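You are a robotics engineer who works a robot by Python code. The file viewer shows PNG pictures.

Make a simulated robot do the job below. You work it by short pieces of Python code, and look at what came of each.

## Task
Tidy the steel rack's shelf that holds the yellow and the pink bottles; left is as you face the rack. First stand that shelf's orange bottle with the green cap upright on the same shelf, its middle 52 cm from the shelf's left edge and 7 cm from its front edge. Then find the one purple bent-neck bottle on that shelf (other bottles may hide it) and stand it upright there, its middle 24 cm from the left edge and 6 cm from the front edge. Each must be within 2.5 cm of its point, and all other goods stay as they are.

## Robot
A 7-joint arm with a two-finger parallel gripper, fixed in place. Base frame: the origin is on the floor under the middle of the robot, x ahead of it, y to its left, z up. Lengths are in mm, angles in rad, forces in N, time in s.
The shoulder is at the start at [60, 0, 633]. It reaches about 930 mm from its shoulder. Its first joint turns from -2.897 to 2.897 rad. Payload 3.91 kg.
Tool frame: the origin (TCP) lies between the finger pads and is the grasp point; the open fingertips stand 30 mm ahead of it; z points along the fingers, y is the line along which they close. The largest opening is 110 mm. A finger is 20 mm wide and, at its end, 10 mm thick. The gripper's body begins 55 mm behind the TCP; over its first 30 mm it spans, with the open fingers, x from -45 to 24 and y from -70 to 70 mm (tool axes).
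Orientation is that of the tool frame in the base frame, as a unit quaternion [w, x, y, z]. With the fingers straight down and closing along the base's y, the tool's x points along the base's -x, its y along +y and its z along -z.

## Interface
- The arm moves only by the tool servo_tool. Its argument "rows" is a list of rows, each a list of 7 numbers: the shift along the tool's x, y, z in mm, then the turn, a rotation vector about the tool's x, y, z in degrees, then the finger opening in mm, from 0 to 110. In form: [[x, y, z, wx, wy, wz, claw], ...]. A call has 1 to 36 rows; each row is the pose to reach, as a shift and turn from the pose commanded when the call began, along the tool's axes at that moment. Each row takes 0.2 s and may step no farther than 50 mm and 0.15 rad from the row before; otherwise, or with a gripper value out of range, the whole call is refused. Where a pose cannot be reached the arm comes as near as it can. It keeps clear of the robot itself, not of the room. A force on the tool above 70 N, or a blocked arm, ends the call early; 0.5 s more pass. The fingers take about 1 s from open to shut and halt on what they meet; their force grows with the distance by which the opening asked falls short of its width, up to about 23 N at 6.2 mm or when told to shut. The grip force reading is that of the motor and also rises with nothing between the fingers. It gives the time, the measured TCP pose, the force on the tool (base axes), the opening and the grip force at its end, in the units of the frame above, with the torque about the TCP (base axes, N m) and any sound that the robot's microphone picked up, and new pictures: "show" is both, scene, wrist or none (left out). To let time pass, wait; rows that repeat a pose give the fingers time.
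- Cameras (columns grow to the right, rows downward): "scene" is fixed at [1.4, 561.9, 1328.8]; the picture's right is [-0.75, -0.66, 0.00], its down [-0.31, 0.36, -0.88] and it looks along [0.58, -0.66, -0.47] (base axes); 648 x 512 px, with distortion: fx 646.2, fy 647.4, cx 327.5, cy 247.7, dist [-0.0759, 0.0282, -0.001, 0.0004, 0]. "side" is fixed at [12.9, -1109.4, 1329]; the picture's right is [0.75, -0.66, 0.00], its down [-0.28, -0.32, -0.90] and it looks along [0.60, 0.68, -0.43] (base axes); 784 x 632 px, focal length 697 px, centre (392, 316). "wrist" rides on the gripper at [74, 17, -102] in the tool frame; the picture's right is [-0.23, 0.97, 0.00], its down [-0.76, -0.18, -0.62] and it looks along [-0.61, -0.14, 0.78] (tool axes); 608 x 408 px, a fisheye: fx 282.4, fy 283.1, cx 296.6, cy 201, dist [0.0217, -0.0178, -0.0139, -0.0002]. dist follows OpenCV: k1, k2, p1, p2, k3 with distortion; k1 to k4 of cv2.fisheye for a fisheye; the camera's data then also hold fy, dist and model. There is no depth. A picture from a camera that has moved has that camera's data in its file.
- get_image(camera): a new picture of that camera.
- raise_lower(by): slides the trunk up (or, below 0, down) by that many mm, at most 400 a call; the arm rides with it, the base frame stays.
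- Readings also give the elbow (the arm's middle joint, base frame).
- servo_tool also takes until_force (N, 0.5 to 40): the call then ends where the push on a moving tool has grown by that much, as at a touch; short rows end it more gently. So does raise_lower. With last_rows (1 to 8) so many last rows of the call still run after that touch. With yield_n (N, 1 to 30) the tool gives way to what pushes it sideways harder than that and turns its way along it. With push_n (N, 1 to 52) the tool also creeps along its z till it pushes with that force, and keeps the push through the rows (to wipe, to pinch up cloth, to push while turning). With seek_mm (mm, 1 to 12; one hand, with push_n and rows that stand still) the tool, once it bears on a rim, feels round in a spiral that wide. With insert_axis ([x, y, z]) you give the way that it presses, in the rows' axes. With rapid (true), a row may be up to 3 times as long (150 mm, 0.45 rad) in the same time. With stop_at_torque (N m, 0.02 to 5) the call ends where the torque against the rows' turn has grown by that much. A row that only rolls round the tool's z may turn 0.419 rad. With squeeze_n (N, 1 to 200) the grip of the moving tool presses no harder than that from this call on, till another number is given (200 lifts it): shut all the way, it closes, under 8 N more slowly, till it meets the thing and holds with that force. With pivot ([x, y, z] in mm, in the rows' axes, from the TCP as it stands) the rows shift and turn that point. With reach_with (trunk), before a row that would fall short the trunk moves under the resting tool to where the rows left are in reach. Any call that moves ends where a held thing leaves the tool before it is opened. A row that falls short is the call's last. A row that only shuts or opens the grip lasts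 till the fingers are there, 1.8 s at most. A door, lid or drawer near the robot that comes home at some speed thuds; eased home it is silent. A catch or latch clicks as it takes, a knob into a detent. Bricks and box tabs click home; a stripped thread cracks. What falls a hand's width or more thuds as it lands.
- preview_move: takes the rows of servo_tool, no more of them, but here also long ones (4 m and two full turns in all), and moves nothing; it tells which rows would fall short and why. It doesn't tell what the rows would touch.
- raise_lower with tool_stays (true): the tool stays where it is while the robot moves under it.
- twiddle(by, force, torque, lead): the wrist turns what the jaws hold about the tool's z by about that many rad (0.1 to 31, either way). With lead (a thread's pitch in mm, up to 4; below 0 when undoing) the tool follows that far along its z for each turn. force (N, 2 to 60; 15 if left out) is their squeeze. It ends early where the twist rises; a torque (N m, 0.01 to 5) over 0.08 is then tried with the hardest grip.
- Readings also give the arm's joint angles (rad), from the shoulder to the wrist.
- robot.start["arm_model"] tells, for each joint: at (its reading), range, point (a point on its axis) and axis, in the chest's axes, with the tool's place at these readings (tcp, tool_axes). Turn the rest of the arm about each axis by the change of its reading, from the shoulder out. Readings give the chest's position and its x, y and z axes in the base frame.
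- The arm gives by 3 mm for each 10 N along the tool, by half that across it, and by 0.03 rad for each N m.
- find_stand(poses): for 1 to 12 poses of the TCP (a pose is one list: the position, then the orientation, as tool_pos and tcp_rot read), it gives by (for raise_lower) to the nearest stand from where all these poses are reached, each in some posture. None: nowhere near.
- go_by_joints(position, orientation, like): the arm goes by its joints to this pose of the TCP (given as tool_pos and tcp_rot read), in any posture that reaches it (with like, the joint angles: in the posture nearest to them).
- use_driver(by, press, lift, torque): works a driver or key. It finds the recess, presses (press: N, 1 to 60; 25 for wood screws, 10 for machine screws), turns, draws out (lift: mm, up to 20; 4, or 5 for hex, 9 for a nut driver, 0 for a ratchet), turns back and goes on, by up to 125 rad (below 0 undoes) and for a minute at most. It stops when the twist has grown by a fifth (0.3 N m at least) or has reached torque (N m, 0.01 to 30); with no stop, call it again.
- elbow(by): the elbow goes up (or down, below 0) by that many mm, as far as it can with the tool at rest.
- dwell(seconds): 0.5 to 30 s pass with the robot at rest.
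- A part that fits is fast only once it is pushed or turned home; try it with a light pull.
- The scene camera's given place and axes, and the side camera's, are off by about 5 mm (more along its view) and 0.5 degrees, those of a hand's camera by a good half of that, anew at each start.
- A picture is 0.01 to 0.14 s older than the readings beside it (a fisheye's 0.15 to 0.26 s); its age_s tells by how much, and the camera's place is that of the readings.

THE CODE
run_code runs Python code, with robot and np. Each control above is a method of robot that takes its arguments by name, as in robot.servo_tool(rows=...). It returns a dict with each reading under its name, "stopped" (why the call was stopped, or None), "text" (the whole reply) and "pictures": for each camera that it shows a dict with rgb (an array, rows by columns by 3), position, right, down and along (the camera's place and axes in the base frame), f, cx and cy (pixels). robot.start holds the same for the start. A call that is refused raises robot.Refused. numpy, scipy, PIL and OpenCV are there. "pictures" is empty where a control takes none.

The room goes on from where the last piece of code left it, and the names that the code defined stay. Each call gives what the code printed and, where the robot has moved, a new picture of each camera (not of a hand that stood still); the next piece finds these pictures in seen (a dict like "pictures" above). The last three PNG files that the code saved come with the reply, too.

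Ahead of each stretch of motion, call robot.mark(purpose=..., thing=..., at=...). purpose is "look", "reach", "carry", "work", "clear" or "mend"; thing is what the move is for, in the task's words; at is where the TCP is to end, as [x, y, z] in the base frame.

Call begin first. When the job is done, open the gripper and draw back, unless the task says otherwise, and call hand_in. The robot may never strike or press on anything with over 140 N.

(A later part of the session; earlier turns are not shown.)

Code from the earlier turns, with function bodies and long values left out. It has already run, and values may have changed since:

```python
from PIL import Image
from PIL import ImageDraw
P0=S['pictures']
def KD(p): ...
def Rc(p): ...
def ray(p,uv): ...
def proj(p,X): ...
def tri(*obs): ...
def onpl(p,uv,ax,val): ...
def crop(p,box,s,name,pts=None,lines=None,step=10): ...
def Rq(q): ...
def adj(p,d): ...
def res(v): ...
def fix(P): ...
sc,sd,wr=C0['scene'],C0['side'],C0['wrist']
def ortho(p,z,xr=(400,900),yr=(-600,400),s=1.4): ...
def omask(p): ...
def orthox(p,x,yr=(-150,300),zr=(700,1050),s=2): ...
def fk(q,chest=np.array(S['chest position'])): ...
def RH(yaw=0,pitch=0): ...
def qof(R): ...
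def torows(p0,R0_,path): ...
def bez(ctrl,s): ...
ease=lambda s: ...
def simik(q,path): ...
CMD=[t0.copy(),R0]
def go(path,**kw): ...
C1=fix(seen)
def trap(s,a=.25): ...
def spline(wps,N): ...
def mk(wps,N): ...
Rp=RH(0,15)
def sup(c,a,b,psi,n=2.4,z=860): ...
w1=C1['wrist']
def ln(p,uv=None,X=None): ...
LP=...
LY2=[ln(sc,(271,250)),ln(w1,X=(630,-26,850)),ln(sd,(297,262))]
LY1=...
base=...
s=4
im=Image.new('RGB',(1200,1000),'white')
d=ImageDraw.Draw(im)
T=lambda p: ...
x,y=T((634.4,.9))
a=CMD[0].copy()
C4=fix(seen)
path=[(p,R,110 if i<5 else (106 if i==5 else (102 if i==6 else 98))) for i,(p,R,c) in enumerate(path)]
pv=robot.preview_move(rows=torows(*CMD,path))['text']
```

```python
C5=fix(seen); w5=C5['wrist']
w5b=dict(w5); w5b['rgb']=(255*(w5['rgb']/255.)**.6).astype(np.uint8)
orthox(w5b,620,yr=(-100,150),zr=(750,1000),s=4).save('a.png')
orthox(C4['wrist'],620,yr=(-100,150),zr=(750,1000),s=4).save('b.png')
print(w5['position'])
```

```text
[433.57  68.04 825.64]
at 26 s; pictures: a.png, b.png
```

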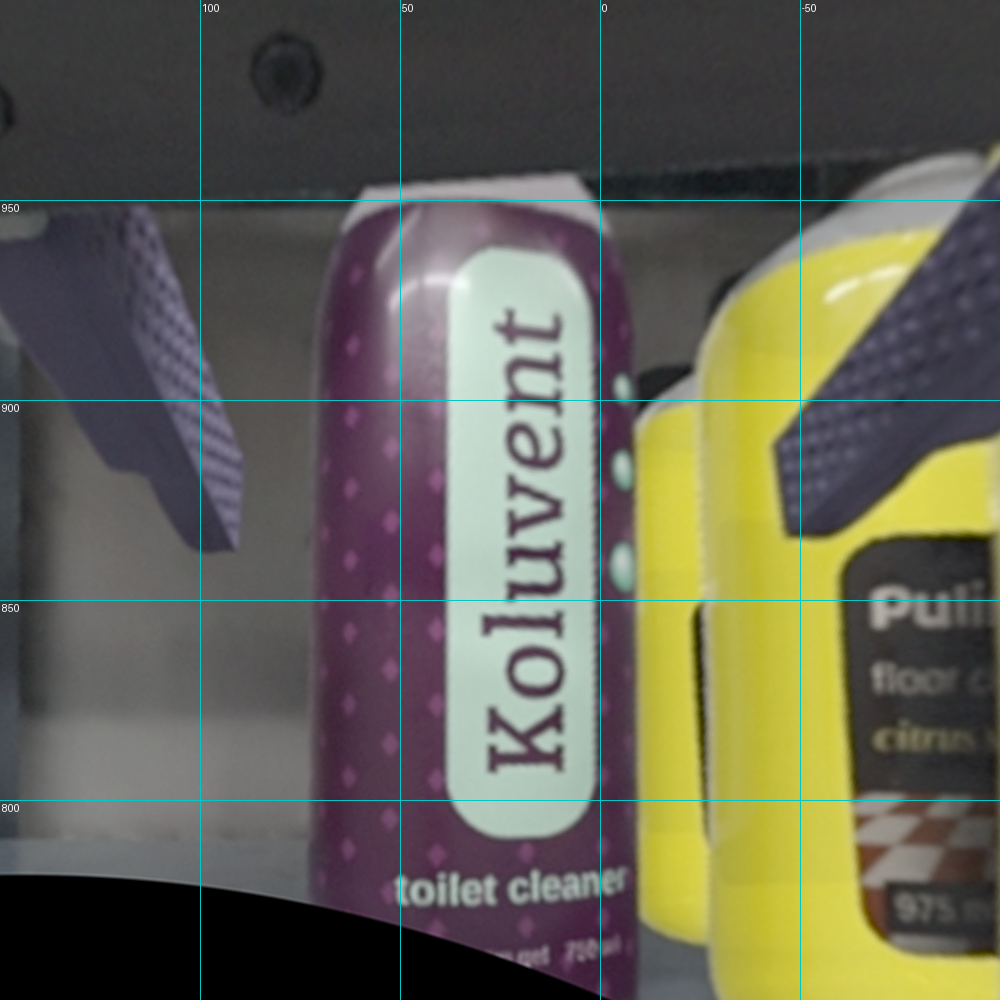

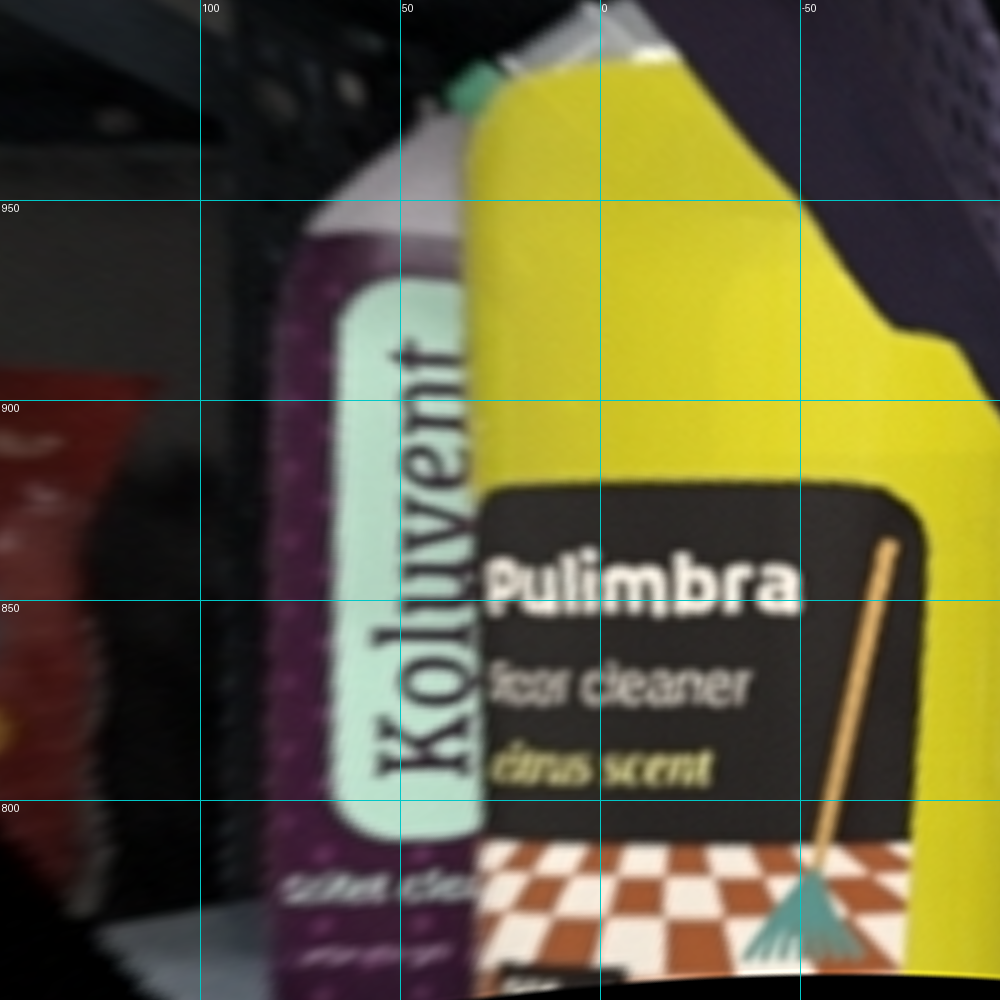

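```python
Rg2=RH(-6,15); g2=np.array([621,31.7,865.])
path=mk([(*CMD[0],-6,15,94.5),(*g2,-6,15,94.5)],7)+[(g2,Rg2,94.5),(g2,Rg2,0)]
r=go(path)
```

```text
time: 28.8
tool_pos: [622.0, 30.8, 865.0]
tcp_rot: [0.608, 0.038, 0.792, -0.033]
wrist_force: [0.9, -0.1, 1.5]
mean force: [0.12, 0.18, 1.05]
moment: [-0.26, -0.08, -0.02]
width: 77.0
grasp_force: 23.0
joint angles: [-0.222, -0.019, -0.084, 1.958, -1.983, 0.253, 2.053]
elbow: [91.6, 4.9, 1009.4]
joints allow a turn about the tool's z of: [0.873, -5.061]
trunk travel left (down, up): [-188.0, 2.0]
chest position: [0.2, 0.2, 631.5]
chest axes: [[1.0, 0.0, -0.0012], [0.0, 1.0, -0.0013], [0.0012, 0.0013, 1.0]]
stopped None cmd [621.   31.7 865. ] roterr [-0.35 -0.01  0.24]
at 29 s; pictures: scene, wrist, side
```

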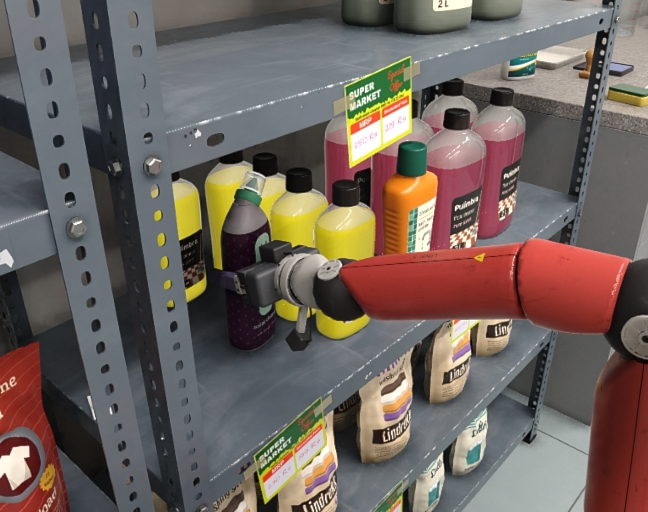

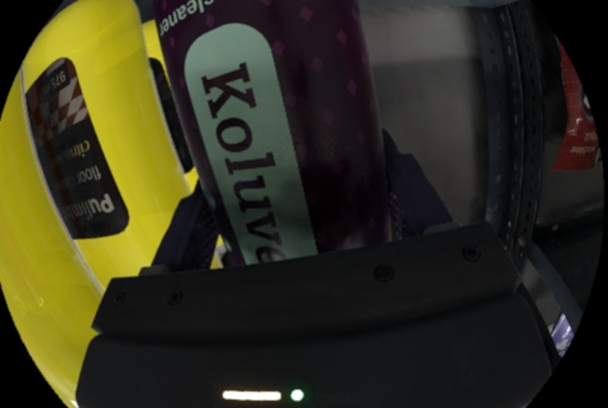

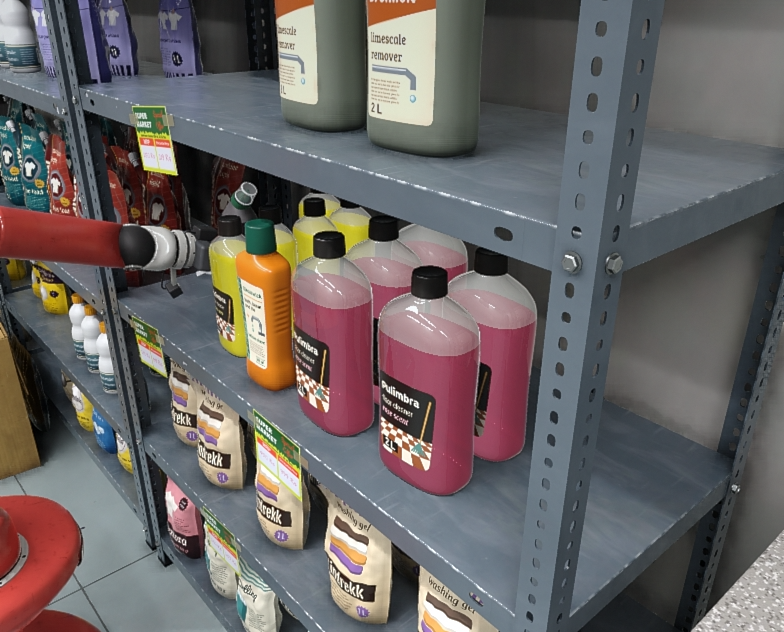

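```python
C6=fix(seen)
robot.mark(purpose='carry',thing='purple bent-neck bottle',at=[507,58.5,865])
path=[(g2+[0,.3,4],Rg2,0),(g2+[-1,1,11],Rg2,0)]+[(np.array(w[:3],float),RH(w[3],15),0) for w in [(614,34.5,881,-6),(600,38,883,-6.5),(580,43,883,-8),(558,48,883,-10),(536,53,882,-12.5),(519,56.5,879,-14),(510,58,875,-15),(507,58.5,872,-15)]]
pv=robot.preview_move(rows=torows(*CMD,path))['text'];print(pv)
if 'every row' in pv: r=go(path)
```

```text
every row is in reach
time: 31.1
tool_pos: [506.4, 59.0, 873.6]
tcp_rot: [0.604, 0.103, 0.786, -0.077]
wrist_force: [0.1, 0.3, -8.5]
moment: [0.01, -0.01, 0.0]
width: 77.0
grasp_force: 23.4
joint angles: [-0.291, -0.269, 0.089, 2.171, -1.566, 0.606, 1.785]
elbow: [-0.1, -17.7, 1006.5]
joints allow a turn about the tool's z of: [1.222, -4.712]
trunk travel left (down, up): [-188.0, 2.0]
chest position: [0.1, 0.2, 631.5]
chest axes: [[1.0, 0.0, -0.0011], [0.0, 1.0, -0.0014], [0.0011, 0.0014, 1.0]]
stopped None cmd [507.   58.5 872. ] roterr [ 0.17 -0.1   0.22]
at 31 s; pictures: scene, wrist, side
```

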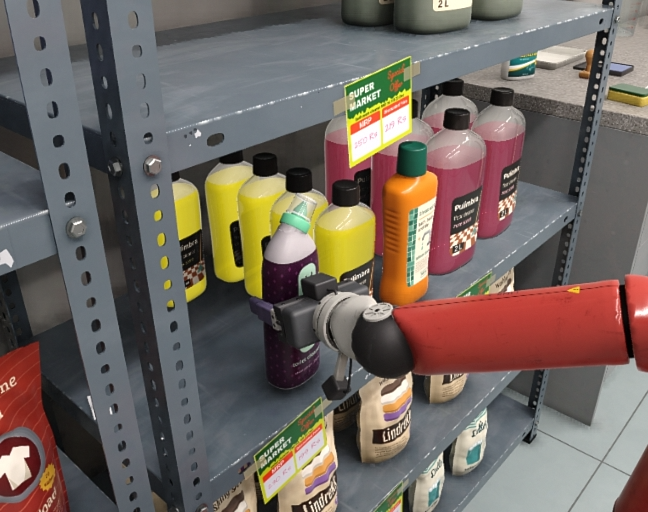

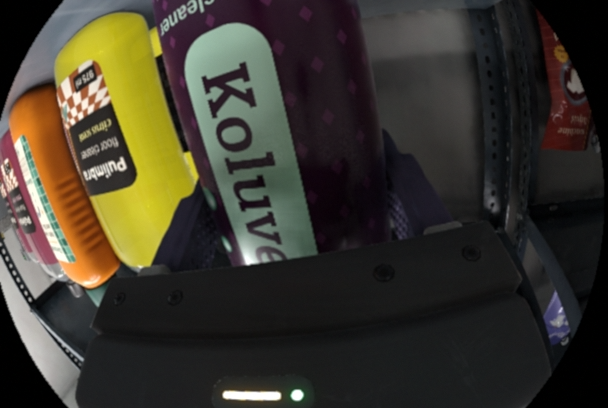

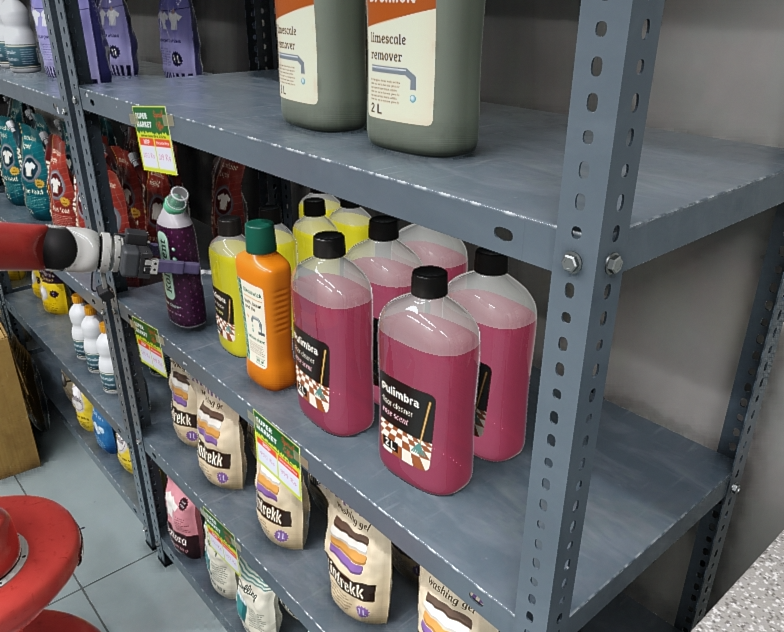

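```python
C7=fix(seen)
L=[sup((513,57),40,27,3,z=z) for z in (748,900)]
crop(C7['scene'],(240,180,350,400),5,'a.png',lines=L)
crop(C7['side'],(130,170,240,345),6,'b.png',lines=L)
```

```text
at 31 s; pictures: a.png, b.png
```

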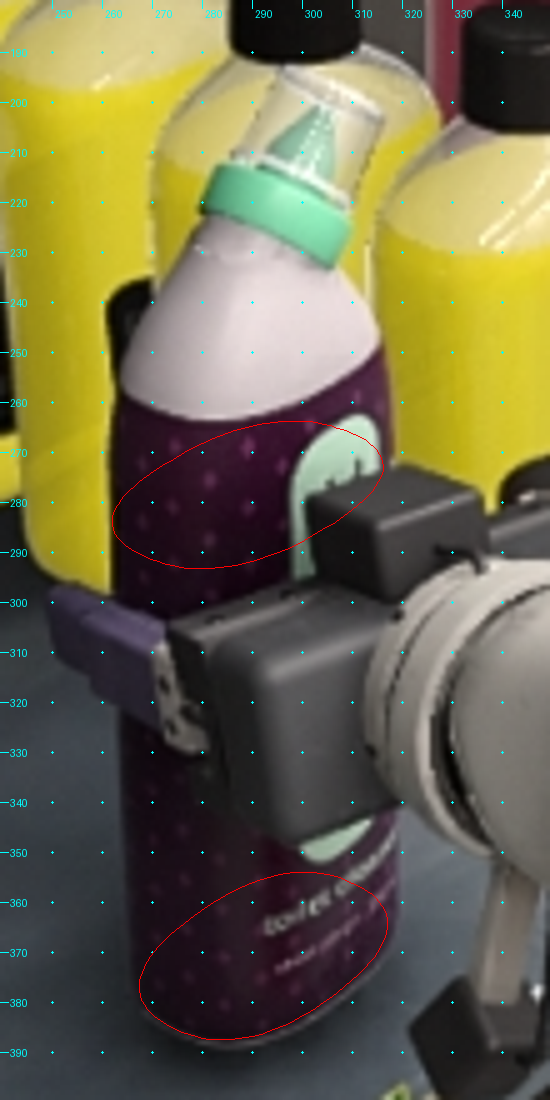

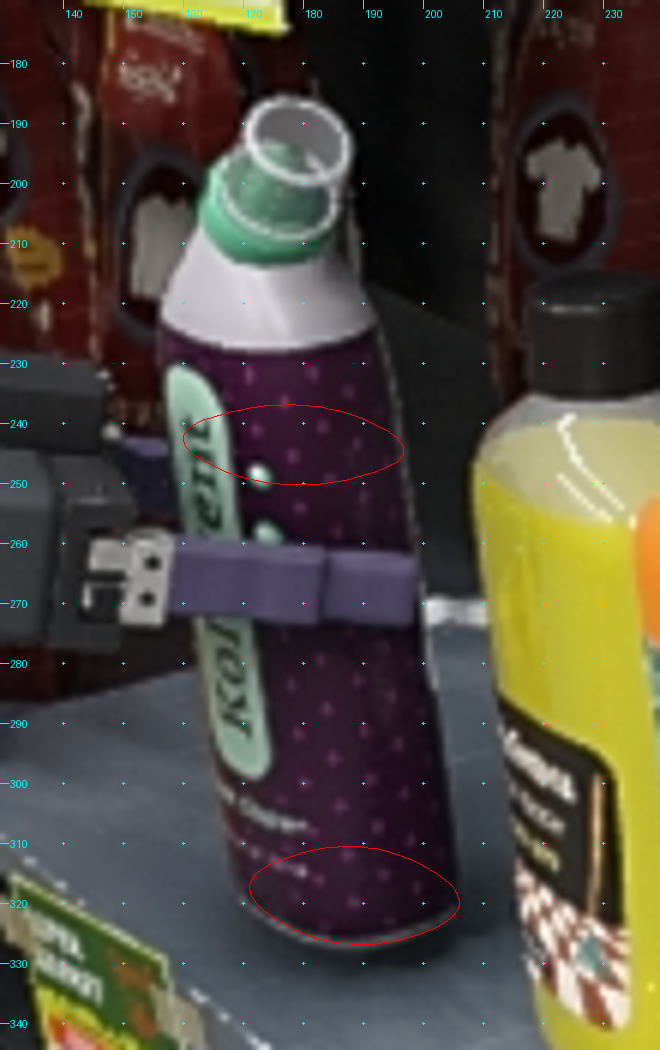

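```python
Rp2=RH(-15,15)
r=go([(np.array([509,59,z]),Rp2,0) for z in (869,866.5,864.5,863,862,861,860)],until_force=6)
```

```text
time: 32.8
tool_pos: [509.8, 59.2, 865.3]
tcp_rot: [0.603, 0.102, 0.787, -0.079]
wrist_force: [-1.0, -0.8, -5.7]
moment: [-0.02, 0.11, 0.0]
width: 77.0
grasp_force: 22.8
joint angles: [-0.288, -0.257, 0.093, 2.183, -1.599, 0.607, 1.822]
elbow: [4.7, -14.2, 1005.0]
joints allow a turn about the tool's z of: [1.047, -4.712]
trunk travel left (down, up): [-188.0, 2.0]
chest position: [0.0, 0.2, 631.5]
chest axes: [[1.0, 0.0, -0.0009], [0.0, 1.0, -0.0015], [0.0009, 0.0015, 1.0]]
stopped in row 6: the force on the tool changed by as much as was asked; the commanded pose now lies on the row's line, as far along as the tool got
stopped stopped in row 6: the force on the tool changed by as much as was asked; the commanded pose now lies on the row's line, as far along as the tool got cmd [509.8  59.2 865.3] roterr [-0.06  0.09  0.17]
at 33 s; pictures: scene, wrist, side
```

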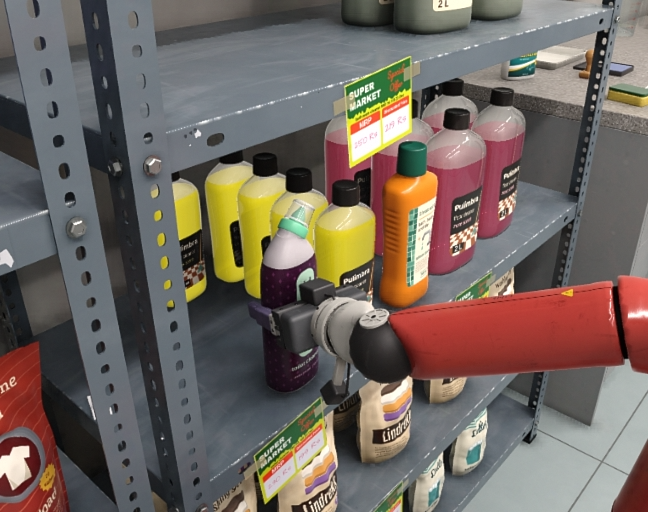

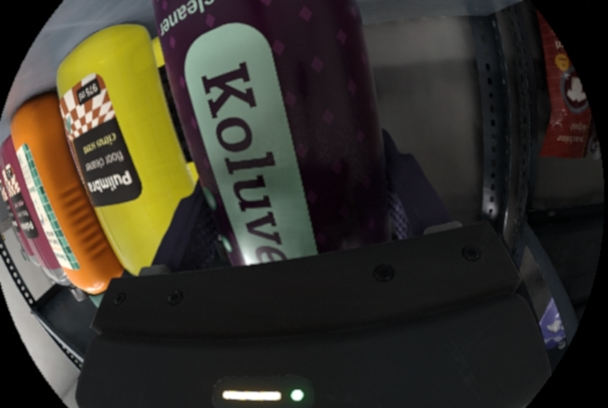

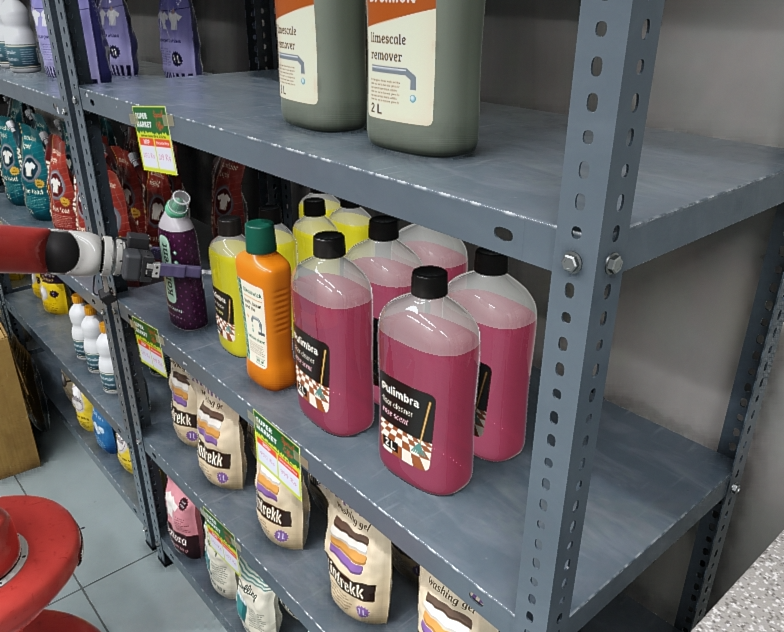

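```python
a=CMD[0].copy(); CMD[1]=Rp2
e=a+Rp2.apply([0,0,-120])
robot.mark(purpose='clear',thing='purple bent-neck bottle',at=[float(round(v)) for v in e])
path=[(a+[0,0,-.5],Rp2,106)]+mk([(*a,-15,15,106),(*e,-15,15,106)],7)
pv=robot.preview_move(rows=torows(*CMD,path))['text'];print(pv)
if 'every row' in pv: r=go(path)
```

```text
every row is in reach
time: 35.1
tool_pos: [395.6, 87.0, 895.9]
tcp_rot: [0.604, 0.102, 0.787, -0.079]
wrist_force: [0.8, -0.6, -0.1]
moment: [-0.01, -0.01, 0.0]
width: 106.0
grasp_force: 0.2
joint angles: [-0.387, -0.52, 0.223, 2.265, -1.271, 0.805, 1.574]
elbow: [-86.4, -48.6, 978.5]
joints allow a turn about the tool's z of: [1.571, -4.538]
trunk travel left (down, up): [-188.0, 2.0]
chest position: [0.0, 0.1, 632.2]
chest axes: [[1.0, 0.0, 0.0004], [0.0, 1.0, -0.0013], [-0.0004, 0.0013, 1.0]]
stopped None cmd [397.84  89.2  896.36] roterr [-0.07 -0.    0.18]
at 35 s; pictures: scene, wrist, side
```

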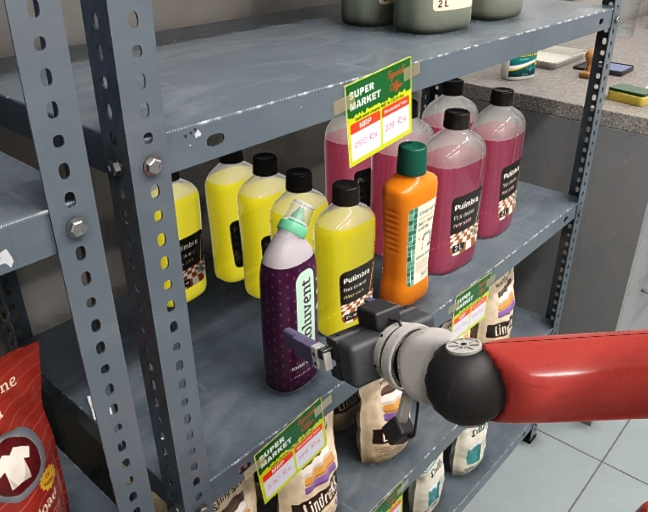

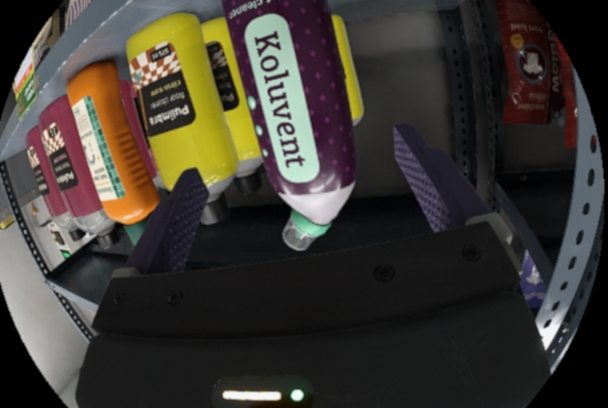

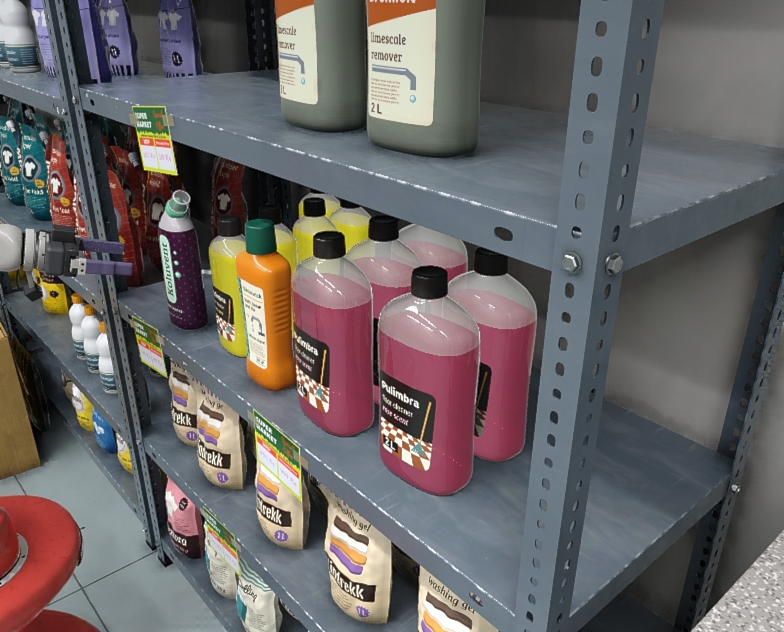

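```python
C8=fix(seen)
oc=tri((C8['scene'],(413,145)),(C8['side'],(259.3,223)))[0]
def mid(p,a,b):
    o_,d1=ln(p,a);_,d2=ln(p,b);return o_,d1+d2
(o1,d1),(o2,d2)=mid(C8['scene'],(260.5,285),(316.7,285)),mid(C8['side'],(161,260),(199,260))
pc=o1+d1*np.linalg.solve(np.c_[d1,-d2],o2-o1)[0]
print('orange from left/front',297-oc[1],oc[0]-453,'purple',297-pc[1],pc[0]-453)
L=[sup((513,57),41,28,3,z=739),sup((523,-223),44,27,0,3,z=740)]
crop(C8['scene'],(230,130,460,410),4,'a.png',lines=L,step=20)
D=[np.clip(np.abs(C8[c]['rgb'].astype(int)-P0[c]['rgb'])*3,0,255).astype(np.uint8) for c in('scene','side')]
Image.fromarray(np.hstack([np.pad(D[0],((0,120),(0,0),(0,0))),D[1]])).save('b.png')
```

```text
orange from left/front 521.1 68.79999999999995 purple 238.17826322318047 59.982343555730836
at 35 s; pictures: a.png, b.png
```

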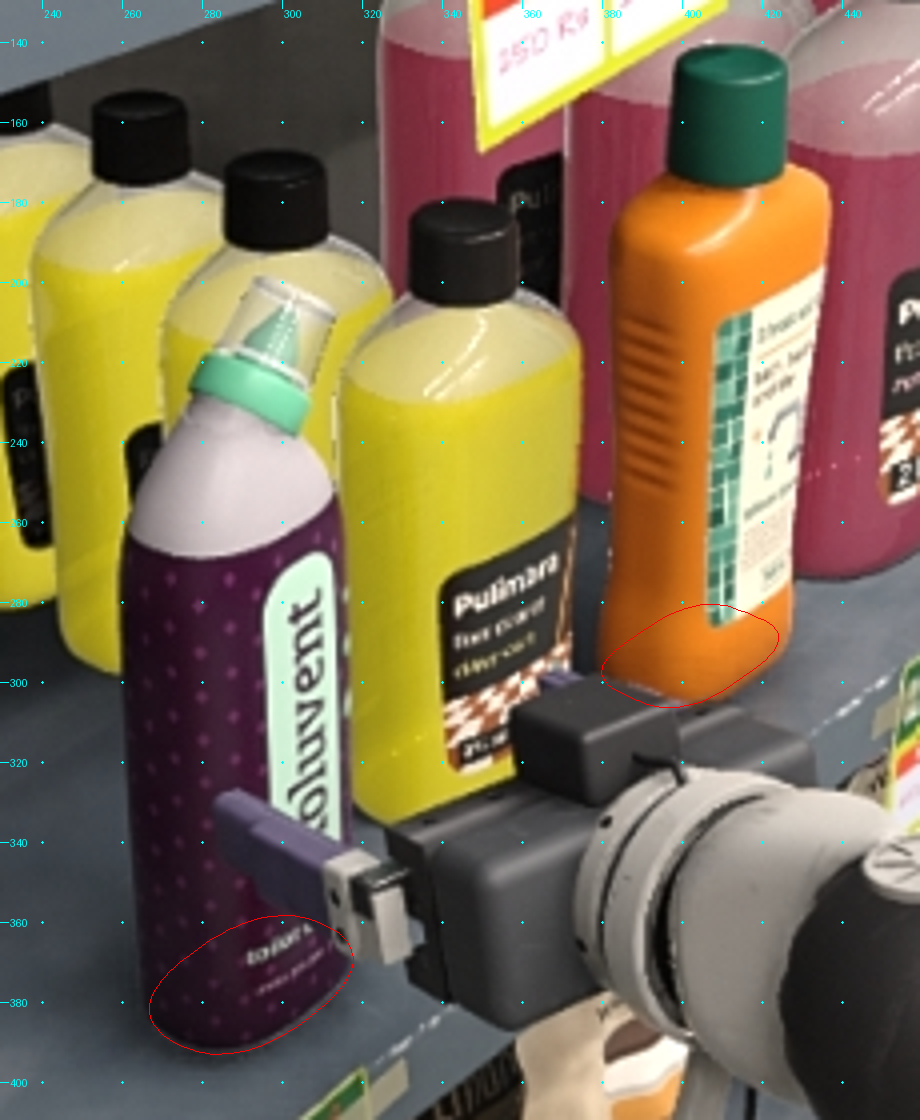

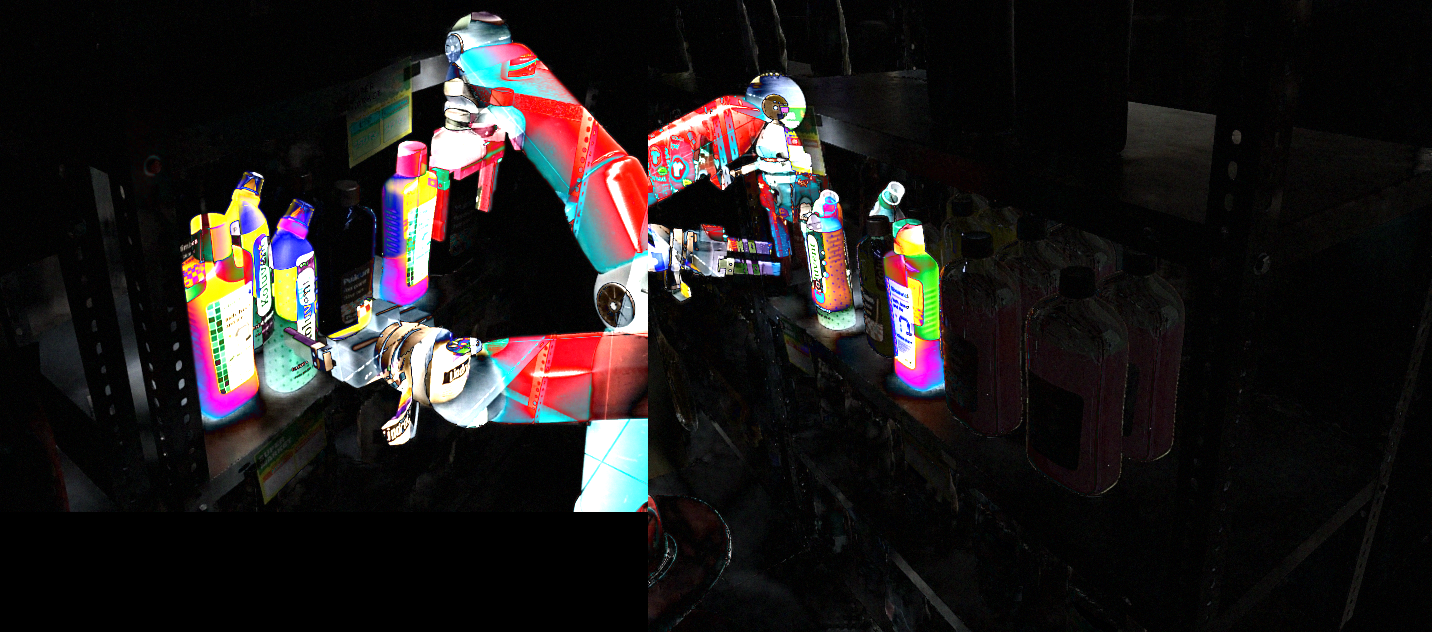

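Request:
hand_in()

```text
Handed in.
```

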